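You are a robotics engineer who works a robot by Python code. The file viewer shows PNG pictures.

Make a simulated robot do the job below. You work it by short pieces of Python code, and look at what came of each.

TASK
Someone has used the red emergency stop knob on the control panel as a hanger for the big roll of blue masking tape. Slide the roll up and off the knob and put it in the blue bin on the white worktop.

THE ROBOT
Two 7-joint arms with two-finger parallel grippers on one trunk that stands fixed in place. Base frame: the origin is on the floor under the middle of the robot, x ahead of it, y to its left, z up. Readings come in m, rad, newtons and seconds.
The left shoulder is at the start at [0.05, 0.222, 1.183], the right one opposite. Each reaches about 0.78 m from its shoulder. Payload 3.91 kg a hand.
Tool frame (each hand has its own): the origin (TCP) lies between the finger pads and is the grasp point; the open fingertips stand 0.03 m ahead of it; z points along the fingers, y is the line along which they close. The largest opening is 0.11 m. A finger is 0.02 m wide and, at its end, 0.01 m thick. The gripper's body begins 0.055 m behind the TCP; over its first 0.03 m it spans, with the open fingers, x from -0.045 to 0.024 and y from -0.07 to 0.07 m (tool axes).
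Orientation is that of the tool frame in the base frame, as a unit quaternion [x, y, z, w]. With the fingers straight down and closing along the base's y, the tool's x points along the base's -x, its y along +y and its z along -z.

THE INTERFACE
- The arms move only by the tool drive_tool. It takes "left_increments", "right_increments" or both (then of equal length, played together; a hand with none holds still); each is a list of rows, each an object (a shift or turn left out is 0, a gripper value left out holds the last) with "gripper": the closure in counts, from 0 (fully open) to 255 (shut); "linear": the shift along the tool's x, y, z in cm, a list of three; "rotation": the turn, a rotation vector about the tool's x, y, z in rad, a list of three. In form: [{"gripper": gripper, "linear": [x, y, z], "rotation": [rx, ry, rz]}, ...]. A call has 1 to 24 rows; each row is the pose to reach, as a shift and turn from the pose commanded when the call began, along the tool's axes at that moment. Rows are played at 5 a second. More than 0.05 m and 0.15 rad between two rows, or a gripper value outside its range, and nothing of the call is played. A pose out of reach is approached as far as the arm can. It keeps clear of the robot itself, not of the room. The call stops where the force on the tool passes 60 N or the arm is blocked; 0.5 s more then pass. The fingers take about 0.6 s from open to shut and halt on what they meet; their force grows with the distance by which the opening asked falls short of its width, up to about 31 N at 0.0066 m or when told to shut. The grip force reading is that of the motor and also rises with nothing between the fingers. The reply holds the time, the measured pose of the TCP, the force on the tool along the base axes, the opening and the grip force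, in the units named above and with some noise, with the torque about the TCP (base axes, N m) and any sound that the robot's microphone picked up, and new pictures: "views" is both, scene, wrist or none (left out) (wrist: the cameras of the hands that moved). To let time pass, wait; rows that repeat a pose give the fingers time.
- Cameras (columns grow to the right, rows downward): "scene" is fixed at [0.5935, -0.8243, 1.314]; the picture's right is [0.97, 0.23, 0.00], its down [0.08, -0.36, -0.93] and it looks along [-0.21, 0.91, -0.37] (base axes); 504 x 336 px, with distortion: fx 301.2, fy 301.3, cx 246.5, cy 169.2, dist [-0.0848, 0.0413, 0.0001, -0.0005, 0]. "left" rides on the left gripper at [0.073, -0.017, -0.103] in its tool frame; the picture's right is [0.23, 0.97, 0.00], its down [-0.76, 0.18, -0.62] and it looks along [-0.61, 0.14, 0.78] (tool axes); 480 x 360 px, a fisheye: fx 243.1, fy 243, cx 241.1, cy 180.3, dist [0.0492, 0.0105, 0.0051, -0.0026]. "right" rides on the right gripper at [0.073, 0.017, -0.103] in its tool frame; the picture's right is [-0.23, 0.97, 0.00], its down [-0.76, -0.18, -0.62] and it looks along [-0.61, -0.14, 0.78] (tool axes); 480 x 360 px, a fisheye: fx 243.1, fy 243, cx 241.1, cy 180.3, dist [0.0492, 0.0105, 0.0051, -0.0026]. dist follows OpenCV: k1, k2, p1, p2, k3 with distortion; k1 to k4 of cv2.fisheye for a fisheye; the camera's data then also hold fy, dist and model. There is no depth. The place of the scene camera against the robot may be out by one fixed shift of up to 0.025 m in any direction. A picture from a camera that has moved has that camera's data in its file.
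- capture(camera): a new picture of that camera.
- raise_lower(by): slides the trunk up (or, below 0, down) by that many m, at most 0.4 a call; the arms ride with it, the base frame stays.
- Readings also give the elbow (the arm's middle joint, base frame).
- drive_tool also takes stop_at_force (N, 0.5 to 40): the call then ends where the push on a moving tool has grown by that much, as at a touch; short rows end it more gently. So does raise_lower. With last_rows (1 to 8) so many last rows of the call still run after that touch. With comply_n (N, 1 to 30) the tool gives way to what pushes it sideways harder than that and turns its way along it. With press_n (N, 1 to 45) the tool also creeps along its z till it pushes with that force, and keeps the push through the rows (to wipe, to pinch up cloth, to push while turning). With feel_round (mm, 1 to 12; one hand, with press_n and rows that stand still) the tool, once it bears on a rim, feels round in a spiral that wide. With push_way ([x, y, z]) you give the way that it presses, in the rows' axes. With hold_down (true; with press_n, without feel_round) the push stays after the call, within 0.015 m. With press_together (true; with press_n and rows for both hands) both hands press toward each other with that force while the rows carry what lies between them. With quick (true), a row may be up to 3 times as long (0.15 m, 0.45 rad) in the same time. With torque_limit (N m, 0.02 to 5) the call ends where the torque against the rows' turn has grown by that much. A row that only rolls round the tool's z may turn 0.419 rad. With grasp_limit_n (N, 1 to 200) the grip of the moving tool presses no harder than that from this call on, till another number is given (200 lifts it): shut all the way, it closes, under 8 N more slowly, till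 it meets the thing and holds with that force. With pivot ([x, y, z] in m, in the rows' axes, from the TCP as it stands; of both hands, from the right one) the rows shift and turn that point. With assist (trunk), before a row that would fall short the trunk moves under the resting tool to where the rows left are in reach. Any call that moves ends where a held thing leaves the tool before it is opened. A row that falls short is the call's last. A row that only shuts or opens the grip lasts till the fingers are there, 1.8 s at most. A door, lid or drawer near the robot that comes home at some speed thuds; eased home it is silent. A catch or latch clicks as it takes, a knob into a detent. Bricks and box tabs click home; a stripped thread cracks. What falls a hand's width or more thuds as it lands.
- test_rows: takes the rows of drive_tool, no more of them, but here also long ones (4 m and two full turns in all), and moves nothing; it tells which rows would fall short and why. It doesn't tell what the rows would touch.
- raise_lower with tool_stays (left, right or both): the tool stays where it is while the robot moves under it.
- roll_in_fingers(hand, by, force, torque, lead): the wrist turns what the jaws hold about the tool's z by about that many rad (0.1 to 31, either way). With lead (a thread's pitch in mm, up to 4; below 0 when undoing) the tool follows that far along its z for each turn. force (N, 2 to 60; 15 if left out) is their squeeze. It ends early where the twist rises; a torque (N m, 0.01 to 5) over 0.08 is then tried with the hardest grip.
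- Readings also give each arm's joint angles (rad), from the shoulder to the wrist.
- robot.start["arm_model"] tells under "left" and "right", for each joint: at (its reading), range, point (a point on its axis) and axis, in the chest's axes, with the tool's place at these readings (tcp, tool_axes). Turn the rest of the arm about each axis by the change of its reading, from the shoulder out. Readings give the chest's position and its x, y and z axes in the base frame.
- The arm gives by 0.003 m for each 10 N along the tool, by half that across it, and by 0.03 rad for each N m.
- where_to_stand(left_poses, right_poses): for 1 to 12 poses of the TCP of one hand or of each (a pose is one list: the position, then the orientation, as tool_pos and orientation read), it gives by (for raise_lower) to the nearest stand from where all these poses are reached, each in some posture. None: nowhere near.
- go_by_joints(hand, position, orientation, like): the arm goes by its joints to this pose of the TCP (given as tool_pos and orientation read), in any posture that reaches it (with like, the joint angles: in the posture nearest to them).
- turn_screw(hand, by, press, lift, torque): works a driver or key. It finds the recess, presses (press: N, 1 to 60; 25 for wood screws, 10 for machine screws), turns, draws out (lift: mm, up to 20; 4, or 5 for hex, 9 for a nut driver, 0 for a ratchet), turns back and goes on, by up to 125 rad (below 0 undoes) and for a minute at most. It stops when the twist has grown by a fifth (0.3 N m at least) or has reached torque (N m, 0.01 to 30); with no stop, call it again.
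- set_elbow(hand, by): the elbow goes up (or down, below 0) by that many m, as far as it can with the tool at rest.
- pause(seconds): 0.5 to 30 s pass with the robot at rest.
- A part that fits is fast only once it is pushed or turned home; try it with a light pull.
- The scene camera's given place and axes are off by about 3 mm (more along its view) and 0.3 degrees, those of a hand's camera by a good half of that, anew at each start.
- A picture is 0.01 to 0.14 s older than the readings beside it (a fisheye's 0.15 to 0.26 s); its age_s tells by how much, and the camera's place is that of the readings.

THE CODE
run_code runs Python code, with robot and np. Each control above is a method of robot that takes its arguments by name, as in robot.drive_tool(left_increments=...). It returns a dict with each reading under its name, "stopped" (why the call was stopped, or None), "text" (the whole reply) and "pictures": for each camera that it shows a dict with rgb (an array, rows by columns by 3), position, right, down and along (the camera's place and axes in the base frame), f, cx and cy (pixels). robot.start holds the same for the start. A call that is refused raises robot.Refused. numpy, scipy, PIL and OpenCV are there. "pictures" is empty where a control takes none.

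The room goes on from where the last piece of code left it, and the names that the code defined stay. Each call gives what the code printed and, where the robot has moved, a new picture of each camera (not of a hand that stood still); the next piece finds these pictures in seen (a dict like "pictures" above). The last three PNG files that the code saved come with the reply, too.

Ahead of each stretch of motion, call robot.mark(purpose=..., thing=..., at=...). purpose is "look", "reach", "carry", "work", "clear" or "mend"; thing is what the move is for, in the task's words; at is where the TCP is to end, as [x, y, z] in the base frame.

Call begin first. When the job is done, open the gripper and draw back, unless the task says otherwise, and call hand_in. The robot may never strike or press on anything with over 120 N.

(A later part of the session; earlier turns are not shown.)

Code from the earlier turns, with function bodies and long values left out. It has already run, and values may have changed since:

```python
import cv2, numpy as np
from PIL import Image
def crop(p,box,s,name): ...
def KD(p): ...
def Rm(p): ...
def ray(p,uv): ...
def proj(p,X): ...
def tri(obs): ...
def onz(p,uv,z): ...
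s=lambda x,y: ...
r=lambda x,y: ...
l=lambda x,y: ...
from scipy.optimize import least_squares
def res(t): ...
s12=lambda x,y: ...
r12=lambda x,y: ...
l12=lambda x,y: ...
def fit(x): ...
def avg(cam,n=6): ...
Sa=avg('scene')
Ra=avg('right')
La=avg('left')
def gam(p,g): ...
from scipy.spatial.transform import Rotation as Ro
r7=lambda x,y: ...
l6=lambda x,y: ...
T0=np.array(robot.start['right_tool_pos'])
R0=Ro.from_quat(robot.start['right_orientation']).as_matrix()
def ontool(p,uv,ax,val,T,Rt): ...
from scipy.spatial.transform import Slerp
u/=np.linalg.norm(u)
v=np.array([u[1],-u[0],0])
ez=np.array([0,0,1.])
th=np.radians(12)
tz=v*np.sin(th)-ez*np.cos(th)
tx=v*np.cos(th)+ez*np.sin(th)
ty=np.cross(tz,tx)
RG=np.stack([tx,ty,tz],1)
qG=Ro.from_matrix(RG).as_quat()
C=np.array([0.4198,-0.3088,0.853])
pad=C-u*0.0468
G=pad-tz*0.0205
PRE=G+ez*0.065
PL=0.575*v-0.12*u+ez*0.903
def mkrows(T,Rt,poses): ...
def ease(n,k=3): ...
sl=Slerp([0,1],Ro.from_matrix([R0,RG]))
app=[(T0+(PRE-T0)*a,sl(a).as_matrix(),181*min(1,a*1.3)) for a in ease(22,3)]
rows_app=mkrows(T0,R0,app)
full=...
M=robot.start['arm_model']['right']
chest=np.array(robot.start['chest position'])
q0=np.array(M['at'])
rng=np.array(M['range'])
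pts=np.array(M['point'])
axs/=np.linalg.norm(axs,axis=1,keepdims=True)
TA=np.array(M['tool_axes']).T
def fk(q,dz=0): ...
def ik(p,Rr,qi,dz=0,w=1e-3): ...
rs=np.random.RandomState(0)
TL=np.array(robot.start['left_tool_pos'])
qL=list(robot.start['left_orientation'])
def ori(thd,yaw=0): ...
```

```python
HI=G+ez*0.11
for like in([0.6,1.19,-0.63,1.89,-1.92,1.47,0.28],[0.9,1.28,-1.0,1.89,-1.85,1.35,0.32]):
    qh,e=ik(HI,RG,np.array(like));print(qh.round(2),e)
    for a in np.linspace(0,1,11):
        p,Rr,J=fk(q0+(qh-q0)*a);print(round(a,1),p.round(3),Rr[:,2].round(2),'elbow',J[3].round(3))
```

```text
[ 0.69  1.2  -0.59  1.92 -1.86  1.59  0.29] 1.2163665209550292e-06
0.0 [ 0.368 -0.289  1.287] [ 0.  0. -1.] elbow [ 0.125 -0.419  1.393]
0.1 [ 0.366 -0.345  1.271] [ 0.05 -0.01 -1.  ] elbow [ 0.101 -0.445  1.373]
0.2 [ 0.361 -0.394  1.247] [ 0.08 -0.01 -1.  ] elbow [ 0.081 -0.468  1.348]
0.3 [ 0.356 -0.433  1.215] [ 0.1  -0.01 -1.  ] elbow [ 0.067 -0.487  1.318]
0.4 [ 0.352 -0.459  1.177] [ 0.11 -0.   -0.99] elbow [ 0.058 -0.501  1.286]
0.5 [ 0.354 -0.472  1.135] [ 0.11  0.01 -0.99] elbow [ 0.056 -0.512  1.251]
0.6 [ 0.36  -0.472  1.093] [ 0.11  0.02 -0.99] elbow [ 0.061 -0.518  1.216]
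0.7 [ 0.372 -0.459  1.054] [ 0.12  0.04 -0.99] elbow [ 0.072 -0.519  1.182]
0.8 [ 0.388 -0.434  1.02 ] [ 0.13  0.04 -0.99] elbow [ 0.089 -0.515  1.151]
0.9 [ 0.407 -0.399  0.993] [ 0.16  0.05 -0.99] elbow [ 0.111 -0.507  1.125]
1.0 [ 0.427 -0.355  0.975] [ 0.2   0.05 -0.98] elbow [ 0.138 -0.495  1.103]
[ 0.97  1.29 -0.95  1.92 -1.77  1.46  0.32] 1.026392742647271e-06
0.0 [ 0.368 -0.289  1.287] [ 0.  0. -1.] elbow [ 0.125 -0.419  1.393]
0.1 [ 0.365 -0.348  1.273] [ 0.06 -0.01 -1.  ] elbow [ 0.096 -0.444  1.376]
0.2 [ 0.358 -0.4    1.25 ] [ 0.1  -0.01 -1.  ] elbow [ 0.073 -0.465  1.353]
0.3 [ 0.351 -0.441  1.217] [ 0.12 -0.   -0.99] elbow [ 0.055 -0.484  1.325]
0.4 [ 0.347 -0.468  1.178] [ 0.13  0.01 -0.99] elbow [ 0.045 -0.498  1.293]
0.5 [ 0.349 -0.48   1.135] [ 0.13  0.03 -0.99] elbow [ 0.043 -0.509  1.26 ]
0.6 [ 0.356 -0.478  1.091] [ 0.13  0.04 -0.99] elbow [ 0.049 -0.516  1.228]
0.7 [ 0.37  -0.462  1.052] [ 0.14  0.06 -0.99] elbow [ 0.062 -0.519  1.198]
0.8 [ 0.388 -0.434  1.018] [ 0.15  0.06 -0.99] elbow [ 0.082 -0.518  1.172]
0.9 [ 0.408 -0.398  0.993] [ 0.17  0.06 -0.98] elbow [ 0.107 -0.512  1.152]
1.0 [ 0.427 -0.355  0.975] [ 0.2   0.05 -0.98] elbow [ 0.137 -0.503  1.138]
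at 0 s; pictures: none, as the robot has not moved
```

```python
qh,e=ik(HI,RG,np.array([0.7,1.2,-0.7,1.9,-1.88,1.5,0.29]))
robot.mark(purpose="reach",thing="big roll of blue masking tape",at=G.tolist())
r1=robot.go_by_joints(hand="right",position=HI.tolist(),orientation=qG.tolist(),like=qh.tolist())
print(r1['text'])
```

```text
clock: 3.8
left_tool_pos: [0.3944, 0.0808, 1.2212]
left_orientation: [0.0, 1.0, 0.0, 0.0]
left_wrist_force: [-0.3, 0.1, 0.7]
left_moment: [-0.01, 0.0, -0.01]
left_opening: 0.1097
left_grip_force: 0.1
left_joint angles: [1.948, 0.428, -1.293, 1.597, 1.957, -1.974, 1.299]
left_elbow: [0.3072, 0.3283, 1.2913]
right_tool_pos: [0.4284, -0.3545, 0.9749]
right_orientation: [0.987, 0.124, 0.105, -0.013]
right_wrist_force: [0.0, 0.4, -0.1]
right_moment: [0.0, -0.01, -0.01]
right_opening: 0.1102
right_grip_force: 0.0
right_joint angles: [0.719, 1.215, -0.632, 1.922, -1.847, 1.567, 0.297]
right_elbow: [0.1371, -0.4977, 1.1087]
trunk travel left (down, up): [-0.425, 0.057]
chest position: [-0.0002, 0.001, 1.1838]
chest axes: [[1.0, 0.0, 0.0001], [0.0, 1.0, 0.0], [-0.0001, 0.0, 1.0]]
at 4 s; pictures: scene, right
```

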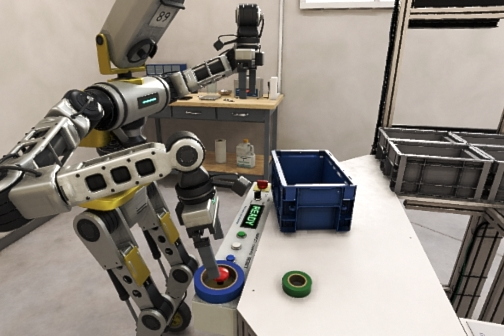

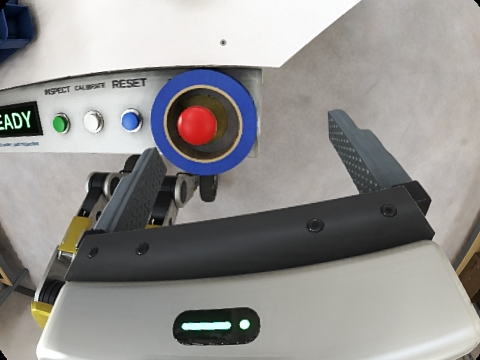

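```python
R1=avg('right',4)
def overlay(p,box,sc,name,curves):
    im=np.array(Image.fromarray(p['rgb'].astype(np.uint8)).crop(box).resize(((box[2]-box[0])*sc,(box[3]-box[1])*sc),Image.LANCZOS))
    for X,col in curves:
        for q in proj(p,X): cv2.circle(im,(int((q[0]-box[0]+.5)*sc),int((q[1]-box[1]+.5)*sc)),2,col,-1)
    Image.fromarray(im).save(name)
an=np.linspace(0,2*np.pi,48,endpoint=False)
circ=lambda c,rr:np.array(c)+rr*np.c_[np.cos(an),np.sin(an),0*an]
overlay(R1,(140,55,275,190),8,'a.png',[(circ(C,.0395),(0,255,0)),(circ(C,.0557),(0,255,0)),(circ([.420,-.3035,.853],.02),(255,255,0))])
T1=np.array(r1['right_tool_pos']);Rc=Ro.from_quat(r1['right_orientation']).as_matrix()
OV=PL*[1,1,0]+ez*1.06
full=[(G,RG,None),(G+ez*.1,RG,None),(G+ez*.17,RG,None),((G+PL)/2*[1,1,0]+ez*1.07,RG,None),(OV,RG,None),(PL+ez*.08,RG,None),(PL,RG,None),(PL-ez*.015,RG,None)]
print(robot.test_rows(right_increments=mkrows(T1,Rc,full))['text'])
```

```text
every row is in reach
at 4 s; pictures: scene, a.png
```

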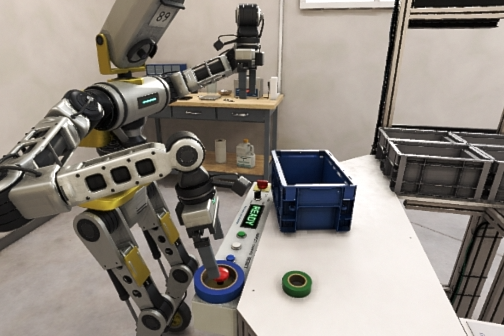

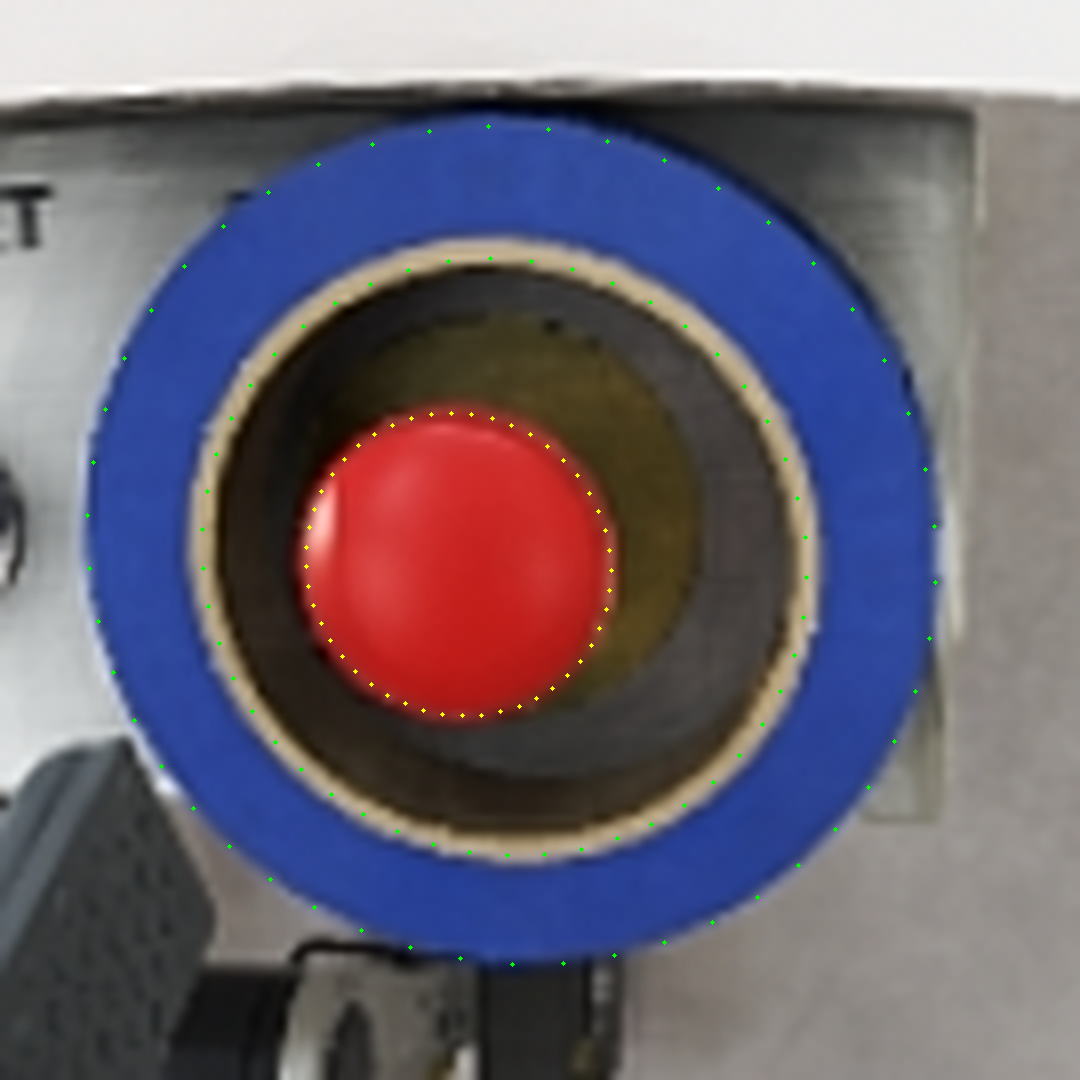

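```python
C=np.array([0.4206,-0.3089,0.8535])
pad=C-u*0.0472;pad[2]=0.845
G=pad-tz*0.0205
PRE=G+ez*0.04
Tc,Rc=HI.copy(),RG.copy()
robot.mark(purpose="reach",thing="big roll of blue masking tape",at=G.tolist())
gs=[60,125,175,188,188,188]
r2=robot.drive_tool(right_increments=mkrows(Tc,Rc,[(Tc+(PRE-Tc)*a,RG,g) for a,g in zip(ease(6,2),gs)]),views="both")
print(r2['text'],PRE)
R2=avg('right',3)
overlay(R2,(100,40,300,240),5,'a.png',[(circ(C,.038),(0,255,0)),(circ(C,.0563),(0,255,0)),(circ([.4203,-.3035,.854],.0205),(255,255,0))])
```

```text
clock: 5.4
left_tool_pos: [0.3945, 0.0808, 1.2211]
left_orientation: [0.0, 1.0, 0.0, 0.0]
left_wrist_force: [-0.4, 0.2, -0.1]
left_moment: [0.02, 0.01, 0.0]
left_opening: 0.1097
left_grip_force: 0.1
left_joint angles: [1.948, 0.428, -1.293, 1.597, 1.957, -1.974, 1.299]
left_elbow: [0.3072, 0.3283, 1.2913]
right_tool_pos: [0.4294, -0.356, 0.9047]
right_orientation: [0.987, 0.124, 0.104, -0.013]
right_wrist_force: [-0.8, 0.0, 0.9]
right_moment: [0.0, -0.05, -0.02]
right_opening: 0.0292
right_grip_force: 0.0
right_joint angles: [0.588, 1.187, -0.696, 1.868, -1.953, 1.395, 0.278]
right_elbow: [0.1304, -0.4919, 1.0877]
right joints allow a turn about the tool's z of: [3.142, -3.316]
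trunk travel left (down, up): [-0.425, 0.057]
chest position: [-0.0001, 0.001, 1.1838]
chest axes: [[1.0, 0.0, 0.0], [0.0, 1.0, 0.0], [0.0, 0.0, 1.0]] [ 0.4282249  -0.35567464  0.90505203]
at 5 s; pictures: scene, right, a.png
```

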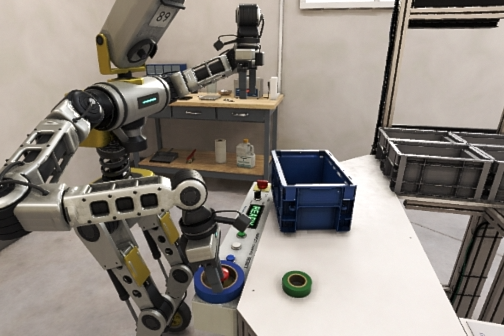

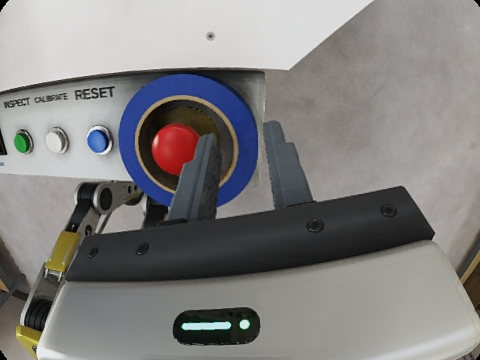

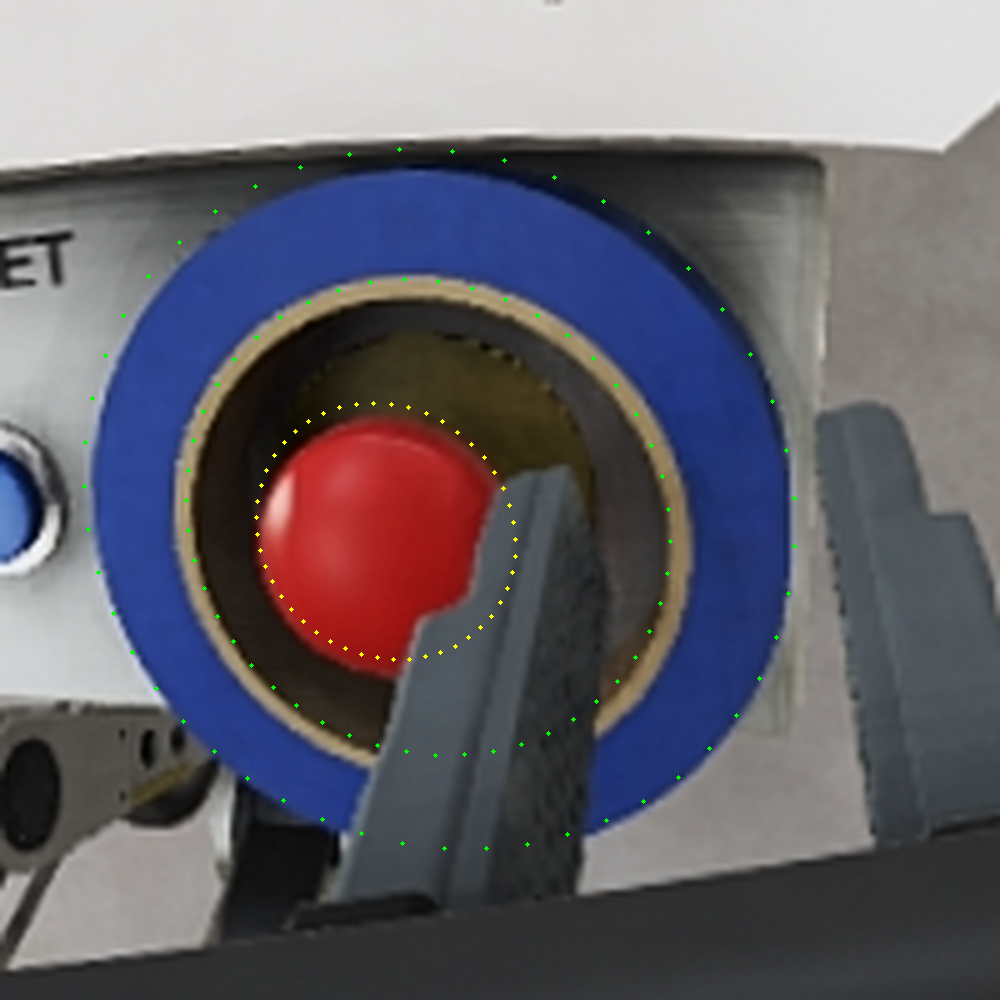

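```python
Tc=PRE.copy()
G=G+np.array([-0.0015,-0.0004,-0.0005])
robot.mark(purpose="reach",thing="big roll of blue masking tape",at=G.tolist())
r3=robot.drive_tool(right_increments=mkrows(Tc,RG,[(Tc+(G-Tc)*a,RG,188) for a in np.linspace(0,1,9)[1:]]),stop_at_force=4,views="both")
print(r3['text'],G)
crop(r3['pictures']['right'],(80,30,310,260),4,'a.png')
crop(r3['pictures']['scene'],(175,215,275,315),9,'b.png')
```

```text
clock: 7.4
left_tool_pos: [0.3945, 0.0808, 1.2211]
left_orientation: [0.0, 1.0, 0.0, 0.0]
left_wrist_force: [-0.2, -0.6, 0.4]
left_moment: [0.0, 0.01, -0.03]
left_opening: 0.1097
left_grip_force: 0.0
left_joint angles: [1.948, 0.428, -1.293, 1.597, 1.957, -1.974, 1.299]
left_elbow: [0.3072, 0.3283, 1.2913]
right_tool_pos: [0.4272, -0.3554, 0.8639]
right_orientation: [0.987, 0.124, 0.103, -0.013]
right_wrist_force: [0.6, -0.3, 0.3]
right_moment: [0.06, -0.01, 0.01]
right_opening: 0.0292
right_grip_force: 0.1
right_joint angles: [0.525, 1.155, -0.733, 1.817, -2.012, 1.3, 0.265]
right_elbow: [0.1301, -0.4882, 1.0755]
right joints allow a turn about the tool's z of: [3.316, -3.316]
trunk travel left (down, up): [-0.425, 0.057]
chest position: [-0.0, 0.001, 1.1837]
chest axes: [[1.0, 0.0, -0.0001], [0.0, 1.0, 0.0], [0.0001, 0.0, 1.0]] [ 0.4267249  -0.35607464  0.86455203]
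at 7 s; pictures: scene, right, a.png, b.png
```

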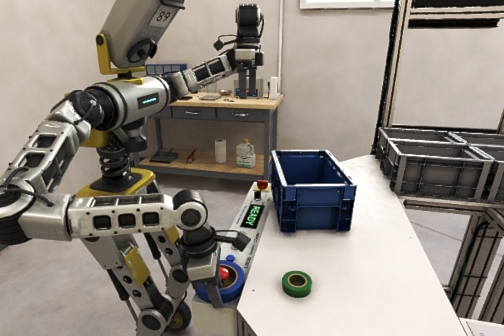

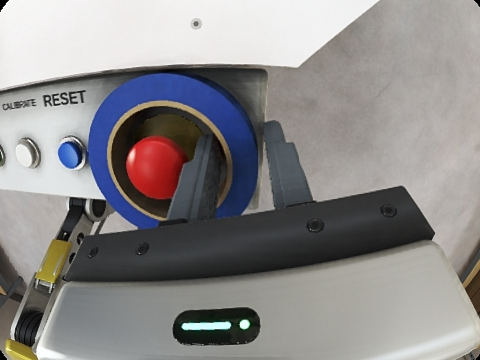

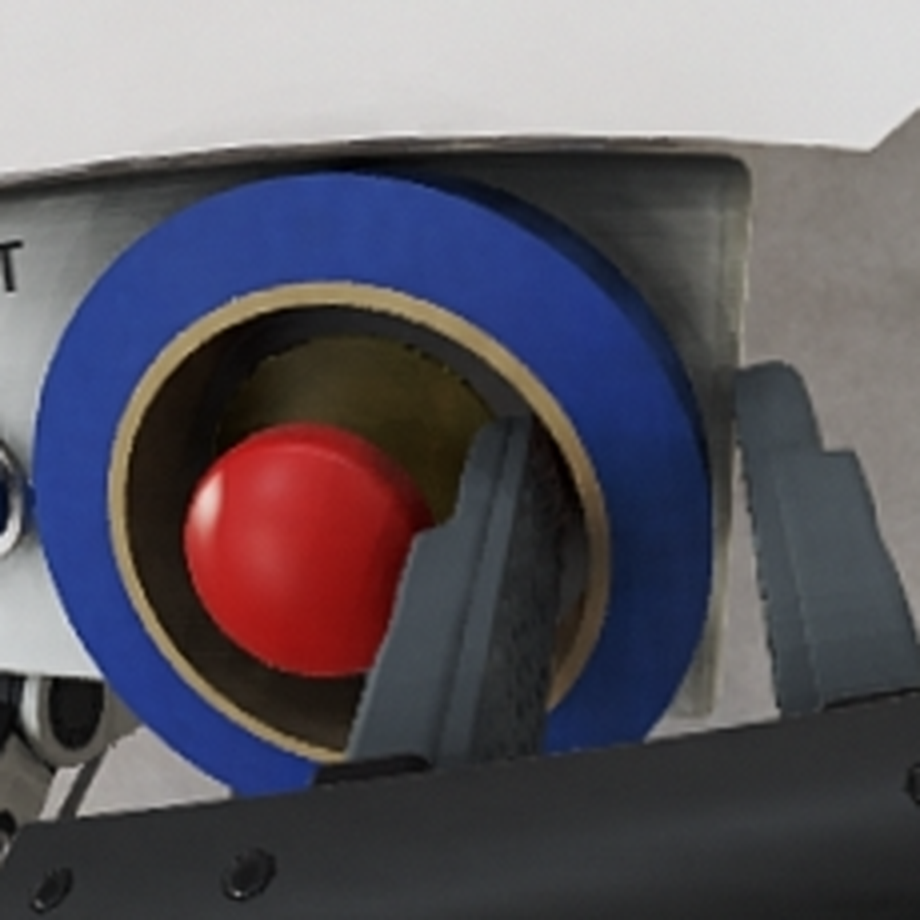

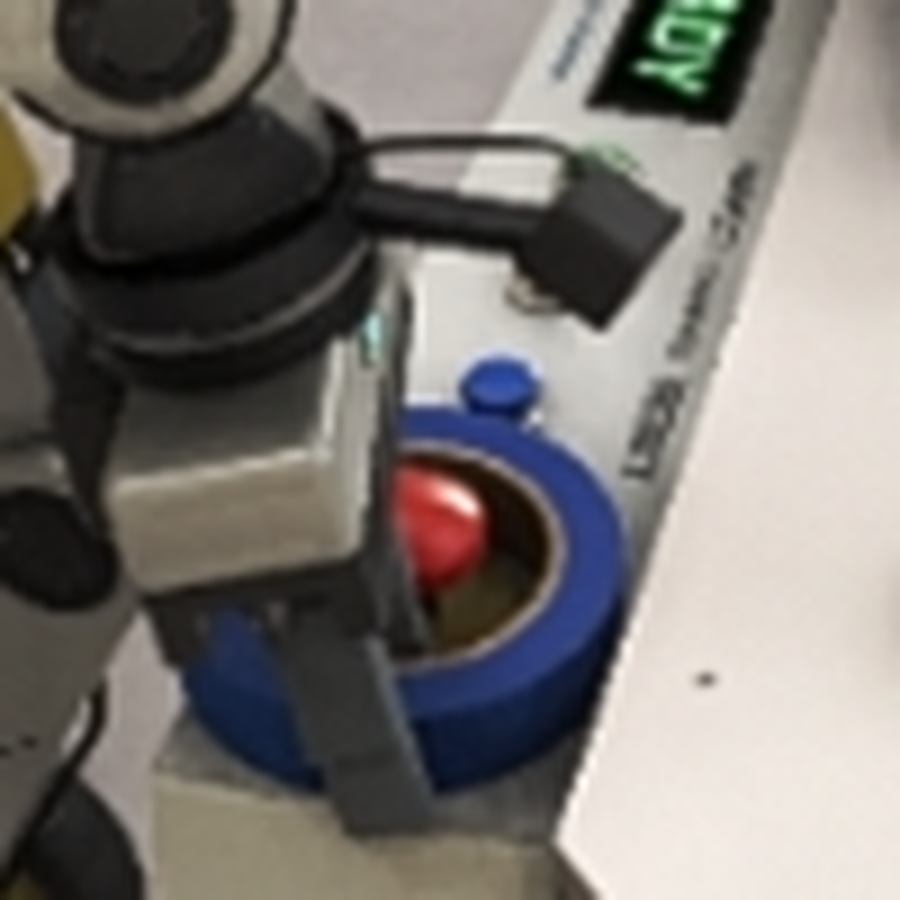

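```python
robot.mark(purpose="reach",thing="big roll of blue masking tape",at=G.tolist())
r4=robot.drive_tool(right_increments=[{"gripper":255}],views="none")
print({k:r4[k] for k in('stopped','right_tool_pos','right_wrist_force','right_moment','right_opening','right_grip_force')})
if 0.014<r4['right_opening']<0.023:
    UP=G+ez*0.06
    robot.mark(purpose="carry",thing="big roll of blue masking tape",at=UP.tolist())
    r5=robot.drive_tool(right_increments=mkrows(G,RG,[(G+ez*h,RG,255) for h in(.004,.012,.022,.034,.047,.06)]),views="both")
    print(r5['text'])
    crop(r5['pictures']['right'],(80,30,310,260),4,'a.png')
    crop(r5['pictures']['scene'],(175,205,275,305),9,'b.png')
```

```text
{'stopped': None, 'right_tool_pos': [0.4272, -0.3553, 0.864], 'right_wrist_force': [-0.4, 0.6, -0.4], 'right_moment': [-0.06, -0.02, 0.02], 'right_opening': 0.0164, 'right_grip_force': 31.1}
clock: 9.7
left_tool_pos: [0.3945, 0.0807, 1.2211]
left_orientation: [0.0, 1.0, 0.0, 0.0]
left_wrist_force: [0.2, -0.3, -0.3]
left_moment: [-0.01, -0.01, 0.02]
left_opening: 0.1097
left_grip_force: 0.1
left_joint angles: [1.948, 0.428, -1.293, 1.597, 1.957, -1.974, 1.299]
left_elbow: [0.3072, 0.3283, 1.2913]
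right_tool_pos: [0.4279, -0.3567, 0.9241]
right_orientation: [0.987, 0.124, 0.103, -0.012]
right_wrist_force: [0.3, -0.3, -1.0]
right_moment: [-0.03, 0.0, -0.03]
right_opening: 0.0164
right_grip_force: 31.0
right_joint angles: [0.618, 1.206, -0.674, 1.89, -1.92, 1.438, 0.283]
right_elbow: [0.1286, -0.496, 1.0975]
right joints allow a turn about the tool's z of: [3.142, -3.316]
trunk travel left (down, up): [-0.425, 0.057]
chest position: [-0.0, 0.0009, 1.1837]
chest axes: [[1.0, 0.0, -0.0001], [0.0, 1.0, 0.0001], [0.0001, -0.0001, 1.0]]
at 10 s; pictures: scene, right, a.png, b.png
```

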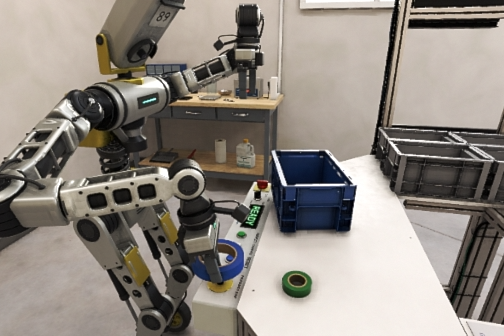

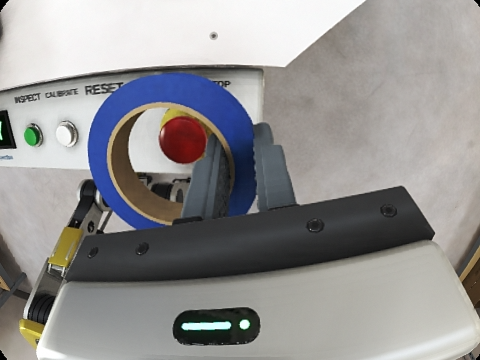

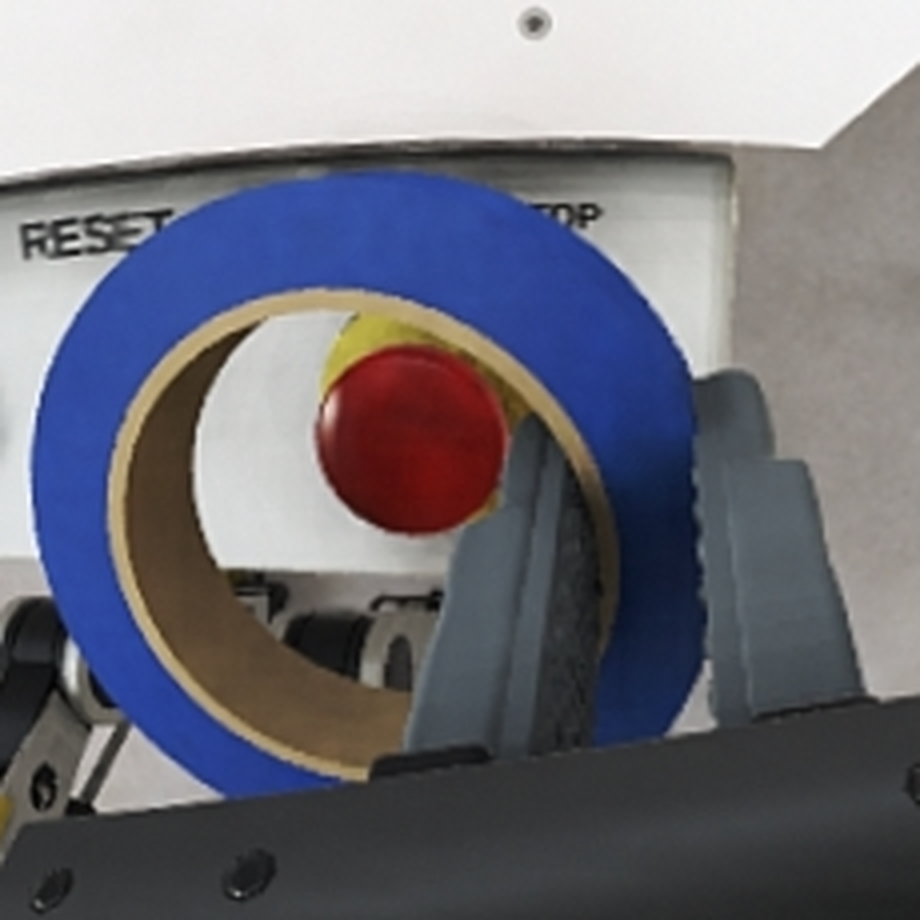

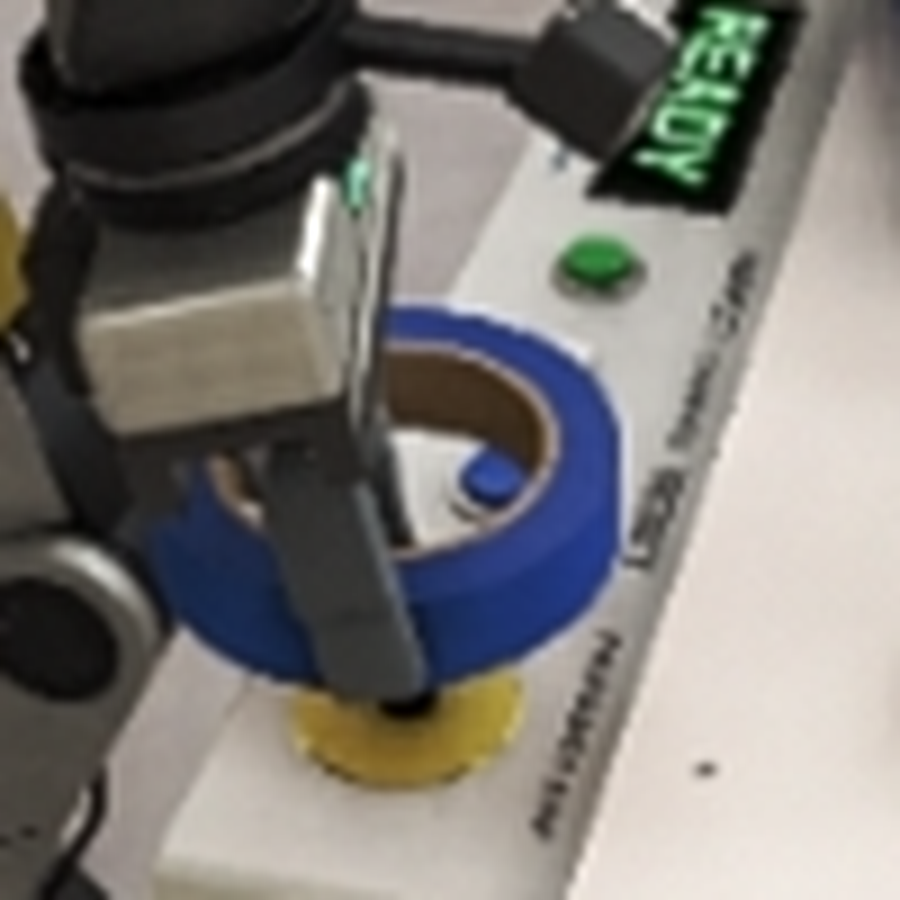

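```python
OV=PL*[1,1,0]+ez*1.062
d=(OV-UP)*[1,1,0];Lh=np.linalg.norm(d);d/=Lh
t=np.linspace(0,np.pi/2,40)
path=np.array([UP+d*0.10*(1-np.cos(a))+ez*(1.068-UP[2])*np.sin(a) for a in t]+[OV-d*.04+ez*.006,OV])
def resample(path,fr):
    sl=np.r_[0,np.cumsum(np.linalg.norm(np.diff(path,axis=0),axis=1))]
    return np.stack([np.interp(fr*sl[-1],sl,path[:,i]) for i in range(3)],1)
wp=resample(path,ease(16,3))
rows=mkrows(UP,RG,[(p,RG,255) for p in wp])
tr=robot.test_rows(right_increments=rows)['text'];print(tr,[(round(p@u+.103,3),round(p[2]-.036,3)) for p in wp])
if tr.startswith('every'):
    robot.mark(purpose="carry",thing="big roll of blue masking tape",at=PL.tolist())
    r6=robot.drive_tool(right_increments=rows,views="both")
    print(r6['text'],OV)
```

```text
every row is in reach [(np.float64(-0.348), np.float64(0.901)), (np.float64(-0.346), np.float64(0.925)), (np.float64(-0.338), np.float64(0.96)), (np.float64(-0.324), np.float64(0.991)), (np.float64(-0.304), np.float64(1.017)), (np.float64(-0.277), np.float64(1.031)), (np.float64(-0.248), np.float64(1.032)), (np.float64(-0.219), np.float64(1.032)), (np.float64(-0.19), np.float64(1.032)), (np.float64(-0.161), np.float64(1.032)), (np.float64(-0.132), np.float64(1.032)), (np.float64(-0.104), np.float64(1.032)), (np.float64(-0.075), np.float64(1.032)), (np.float64(-0.046), np.float64(1.031)), (np.float64(-0.027), np.float64(1.028)), (np.float64(-0.017), np.float64(1.026))]
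clock: 13.3
left_tool_pos: [0.3945, 0.0808, 1.2211]
left_orientation: [0.0, 1.0, 0.0, 0.0]
left_wrist_force: [-0.9, 0.2, -0.7]
left_moment: [0.01, 0.0, 0.02]
left_opening: 0.1097
left_grip_force: 0.1
left_joint angles: [1.948, 0.428, -1.293, 1.597, 1.957, -1.974, 1.299]
left_elbow: [0.307, 0.327, 1.2899]
right_tool_pos: [0.5866, 0.0283, 1.0622]
right_orientation: [0.986, 0.125, 0.105, -0.012]
right_wrist_force: [0.2, -0.1, -0.9]
right_moment: [-0.04, -0.02, -0.01]
right_opening: 0.0164
right_grip_force: 31.0
right_joint angles: [1.562, -0.089, -1.236, 0.777, -1.939, 1.621, 0.569]
right_elbow: [0.3449, -0.1774, 1.1837]
right joints allow a turn about the tool's z of: [2.443, -3.491]
trunk travel left (down, up): [-0.425, 0.057]
chest position: [-0.0008, -0.0004, 1.1837]
chest axes: [[1.0, 0.0, 0.0], [0.0, 1.0, 0.0001], [0.0, -0.0001, 1.0]] [0.58676948 0.02695509 1.062     ]
at 13 s; pictures: scene, right
```

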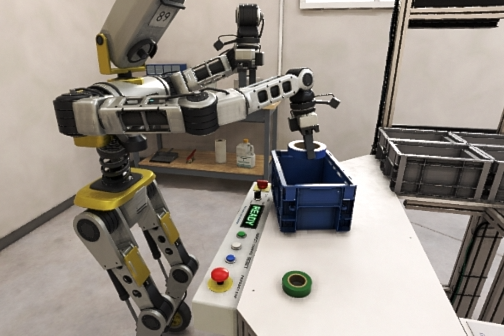

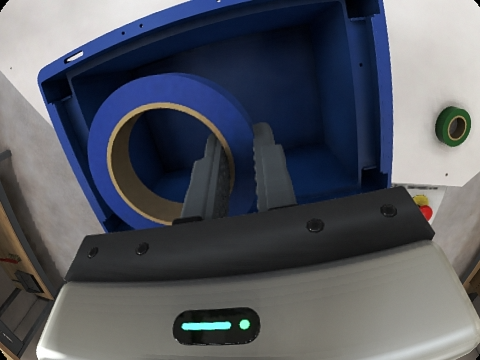

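```python
R3=avg('right',4)
def rect(u0,u1,v0,v1,z):
    a=np.linspace(0,1,25)[:,None];c=[u*u0+v*v0,u*u1+v*v0,u*u1+v*v1,u*u0+v*v1]
    return np.vstack([c[i]+(c[(i+1)%4]-c[i])*a for i in range(4)])+ez*z
rc=(C-G)+PL
overlay(gam(R3,.55),(20,0,420,260),3,'a.png',[(rect(-.213,.028,.496,.654,.983),(0,255,0)),(rect(-.213,.028,.496,.654,.866),(255,255,0)),(circ([rc[0],rc[1],.866],.056),(255,0,0))])
print(robot.test_rows(right_increments=mkrows(OV,RG,[(OV-ez*h,RG,255) for h in np.linspace(.02,.18,9)]))['text'])
```

```text
every row is in reach
at 13 s; pictures: scene, a.png
```

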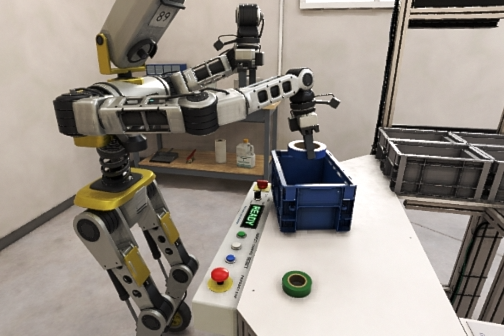

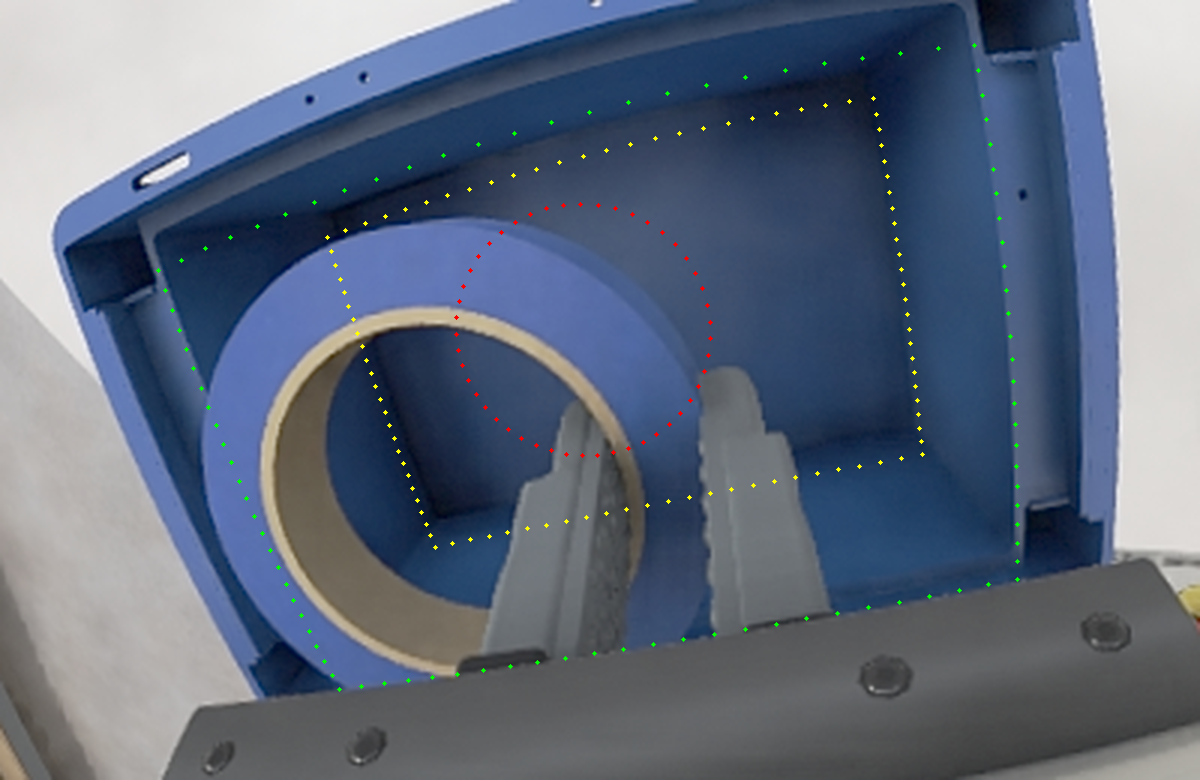

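```python
r3_=lambda x,y:(20+(x+.5)/3-.5,(y+.5)/3-.5)
uv=lambda X:(round(float(X@u),4),round(float(X@v),4),round(float(X[2]),4))
for nm,q in dict(far_l=(155,234),far_r=(963,5),near_r=(1020,553)).items(): print(nm,uv(onz(R3,r3_(*q),.983)))
for z in(.852,.866):
  for nm,q in dict(far_l=(330,213),far_r=(865,72),near_l=(432,517),near_r=(905,428)).items(): print('floor',nm,uv(onz(R3,r3_(*q),z)))
X,e=tri([(R3,r3_(330,213)),(La,l6(920,492)),(Ra,r7(775,490))]);print(uv(X),e)
X,e=tri([(R3,r3_(865,72)),(La,l6(328,505))]);print(uv(X),e)
X,e=tri([(R3,r3_(150,232)),(La,l6(958,718)),(Ra,r7(967,662))]);print(uv(X),e)
print(uv(np.array(r6['right_tool_pos'])),uv(rc))
```

```text
far_l (0.0244, 0.6647, 0.983)
far_r (-0.212, 0.6647, 0.983)
near_r (-0.2139, 0.5053, 0.983)
floor far_l (0.0299, 0.6654, 0.852)
floor far_r (-0.2152, 0.6668, 0.852)
floor near_l (0.0305, 0.5067, 0.852)
floor near_r (-0.2095, 0.505, 0.852)
floor far_l (0.0228, 0.6637, 0.866)
floor far_r (-0.2117, 0.665, 0.866)
floor near_l (0.0234, 0.5118, 0.866)
floor near_r (-0.2063, 0.5101, 0.866)
(0.027, 0.6623, 0.8587) [[0.2, 1.7], [1.0, 0.7], [-1.0, 0.4]]
(-0.2165, 0.667, 0.8492) [[0.5, 0.1], [0.2, 0.0]]
(0.0294, 0.6662, 0.9805) [[-0.9, 0.8], [0.2, 0.6], [-0.7, -0.3]]
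(-0.1187, 0.5752, 1.0622) (-0.0728, 0.5808, 0.8919)
at 13 s; pictures: none, as the robot has not moved
```

```python
PLxy=0.580*v-0.122*u
LOW=PLxy+ez*0.915;END=PLxy+ez*0.880
wp=resample(np.array([OV,PLxy+ez*1.03,LOW]),ease(8,2))
rows=mkrows(OV,RG,[(p,RG,255) for p in wp])
tr=robot.test_rows(right_increments=rows+mkrows(OV,RG,[(END,RG,255)]))['text'];print(tr)
if tr.startswith('every'):
    robot.mark(purpose="carry",thing="big roll of blue masking tape",at=(PLxy+ez*.89).tolist())
    r7_=robot.drive_tool(right_increments=rows,views="none")
    print({k:r7_[k] for k in('stopped','right_tool_pos','right_wrist_force','right_moment','right_opening','right_elbow')})
    if r7_['stopped'] is None and np.linalg.norm(r7_['right_wrist_force'])<3.5:
        r8=robot.drive_tool(right_increments=mkrows(LOW,RG,[(LOW+(END-LOW)*a,RG,255) for a in np.linspace(0,1,11)[1:]]),stop_at_force=3,views="both")
        print(r8['text'])
        crop(gam(r8['pictures']['right'],.6),(20,0,420,260),3,'a.png')
        crop(r8['pictures']['scene'],(250,100,380,240),7,'b.png')
```

```text
every row is in reach
{'stopped': None, 'right_tool_pos': [0.5921, 0.0256, 0.9147], 'right_wrist_force': [-0.7, 0.1, -1.7], 'right_moment': [-0.04, -0.02, 0.01], 'right_opening': 0.016, 'right_elbow': [0.3349, -0.1713, 1.1181]}
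clock: 17.6
left_tool_pos: [0.3944, 0.0809, 1.2211]
left_orientation: [0.0, 1.0, 0.0, 0.0]
left_wrist_force: [-0.3, -0.1, 0.4]
left_moment: [0.01, 0.02, 0.01]
left_opening: 0.1097
left_grip_force: 0.1
left_joint angles: [1.948, 0.428, -1.293, 1.597, 1.957, -1.974, 1.299]
left_elbow: [0.3088, 0.3284, 1.2916]
right_tool_pos: [0.5931, 0.0257, 0.8887]
right_orientation: [0.986, 0.125, 0.105, -0.013]
right_wrist_force: [0.3, -0.3, -0.2]
right_moment: [-0.05, 0.0, -0.05]
right_opening: 0.016
right_grip_force: 31.4
right_joint angles: [1.288, -0.122, -1.368, 0.646, -2.033, 1.304, 0.524]
right_elbow: [0.3331, -0.1679, 1.107]
right joints allow a turn about the tool's z of: [2.618, -3.491]
trunk travel left (down, up): [-0.426, 0.057]
chest position: [-0.0009, -0.0004, 1.1837]
chest axes: [[1.0, 0.0, 0.0001], [0.0, 1.0, 0.0], [-0.0001, 0.0, 1.0]]
stopped in row 10 (right hand): the force on the tool changed by as much as was asked; the commanded pose now lies on the row's line, as far along as the tool got
at 18 s; pictures: scene, right, a.png, b.png
```

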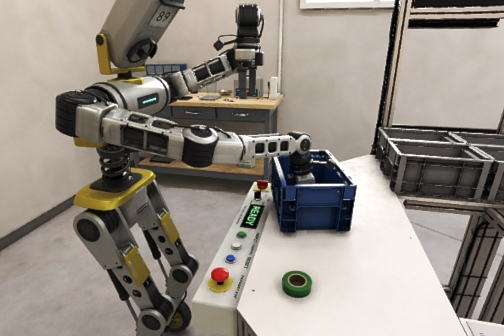

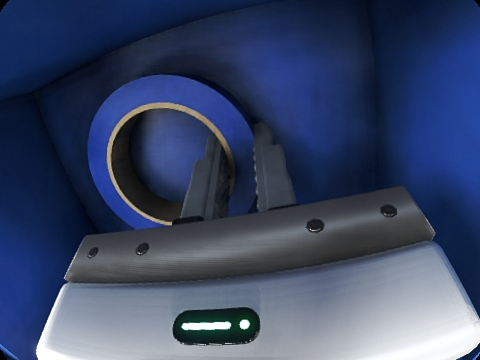

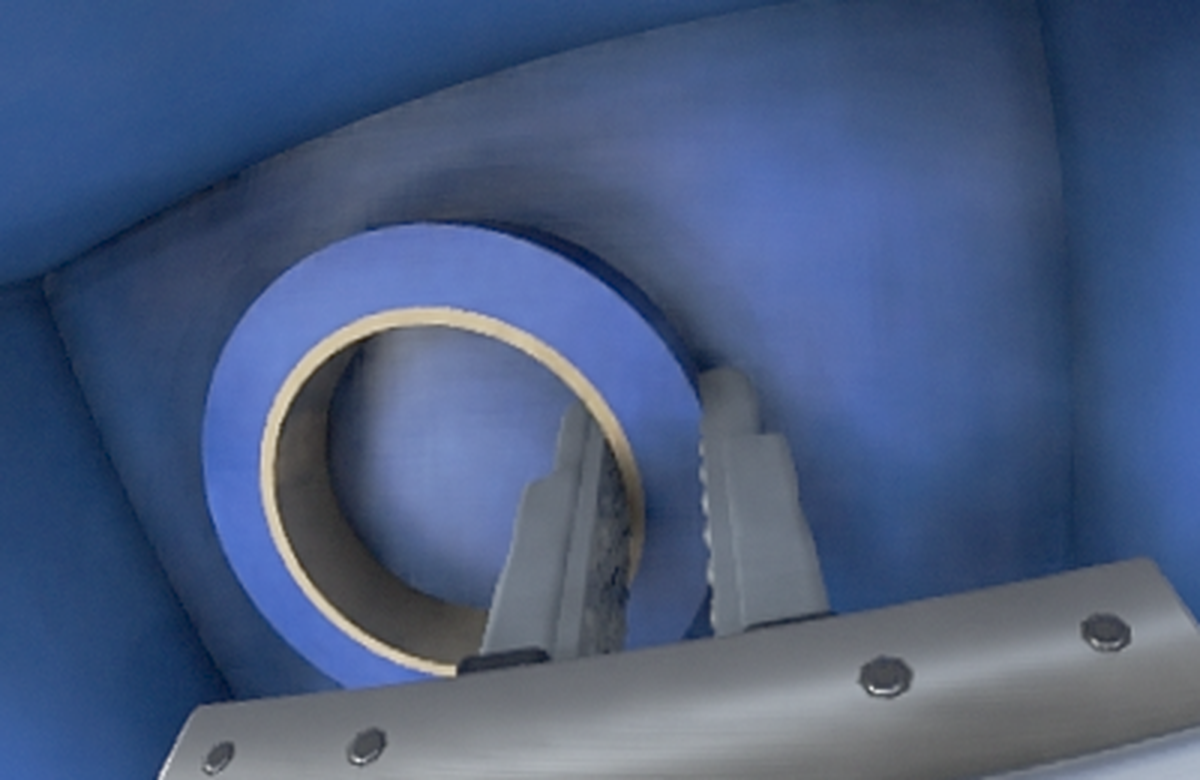

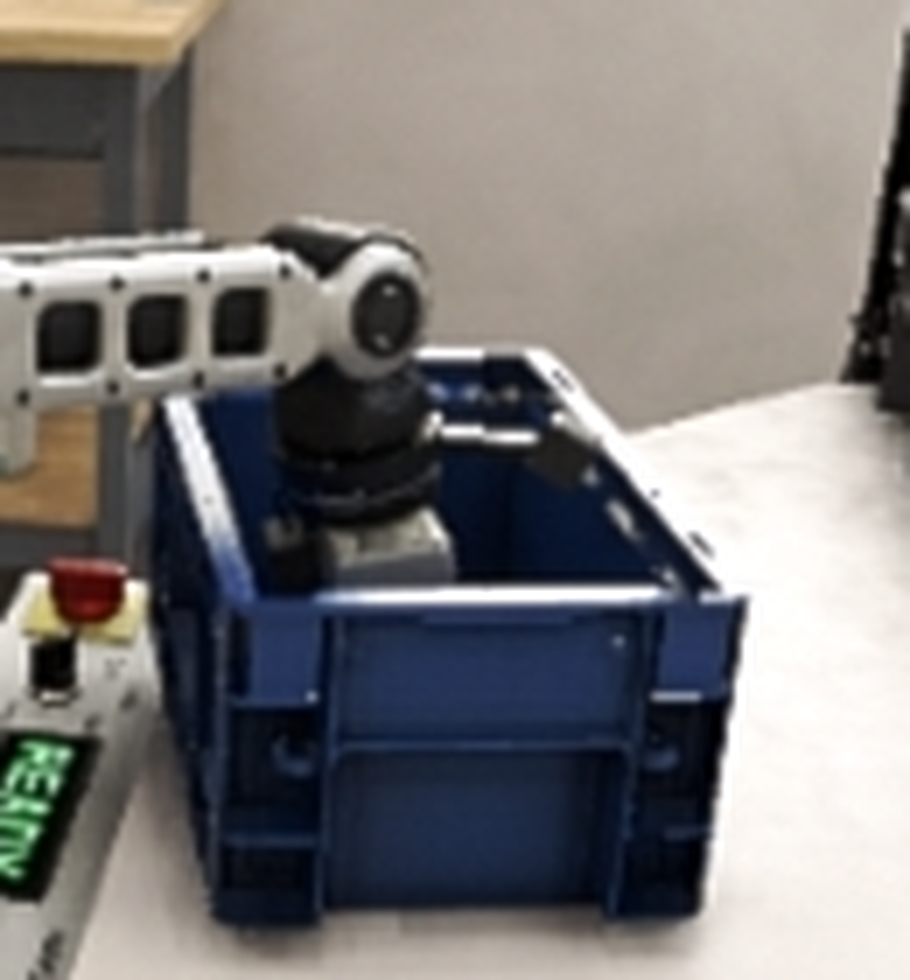

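```python
Tc=PLxy+ez*r8['right_tool_pos'][2]
OUT=np.array([0.53,-0.08,1.12])
path=np.array([Tc,PLxy-v*.002+ez*1.03,PLxy-v*.006+ez*1.065,[0.572,-0.005,1.095],OUT])
wp=resample(path,ease(12,3))
gs=[160 if p[2]<0.96 else (80 if p[2]<1.02 else 0) for p in wp]
rows=[{"gripper":160}]+mkrows(Tc,RG,[(p,RG,g) for p,g in zip(wp,gs)])
tr=robot.test_rows(right_increments=rows)['text'];print(tr)
if tr.startswith('every'):
    robot.mark(purpose="clear",thing="big roll of blue masking tape",at=OUT.tolist())
    r9=robot.drive_tool(right_increments=rows,views="both")
    print(r9['text'])
    La2=avg('left',4);Sa2=avg('scene',4);R4=avg('right',3)
    crop(gam(R4,.6),(0,0,420,260),3,'a.png')
    Image.fromarray(np.vstack([gam(La,.7)['rgb'][:230,20:360],gam(La2,.7)['rgb'][:230,20:360]]).astype(np.uint8)).resize((1020,1380),Image.LANCZOS).save('b.png')
    Image.fromarray(np.hstack([Sa['rgb'][130:,170:380],Sa2['rgb'][130:,170:380]]).astype(np.uint8)).resize((1680,824),Image.LANCZOS).save('c.png')
```

```text
every row is in reach
clock: 20.9
left_tool_pos: [0.3945, 0.081, 1.2209]
left_orientation: [0.0, 1.0, 0.0, 0.0]
left_wrist_force: [-0.3, -0.9, 0.1]
left_moment: [-0.02, 0.03, 0.0]
left_opening: 0.1097
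left_grip_force: 0.0
left_joint angles: [1.936, 0.435, -1.299, 1.614, 1.95, -1.962, 1.304]
left_elbow: [0.307, 0.3314, 1.2955]
right_tool_pos: [0.5296, -0.0807, 1.1195]
right_orientation: [0.987, 0.125, 0.105, -0.012]
right_wrist_force: [0.1, -0.8, 0.0]
right_moment: [-0.01, -0.01, -0.02]
right_opening: 0.11
right_grip_force: 0.1
right_joint angles: [1.576, 0.356, -1.187, 1.395, -1.789, 1.799, 0.731]
right_elbow: [0.3373, -0.3092, 1.1997]
right joints allow a turn about the tool's z of: [2.269, -3.665]
trunk travel left (down, up): [-0.426, 0.057]
chest position: [0.0001, -0.0002, 1.1906]
chest axes: [[1.0, 0.0, 0.0001], [0.0, 1.0, -0.0001], [-0.0001, 0.0001, 1.0]]
at 21 s; pictures: scene, right, a.png, b.png, c.png
```

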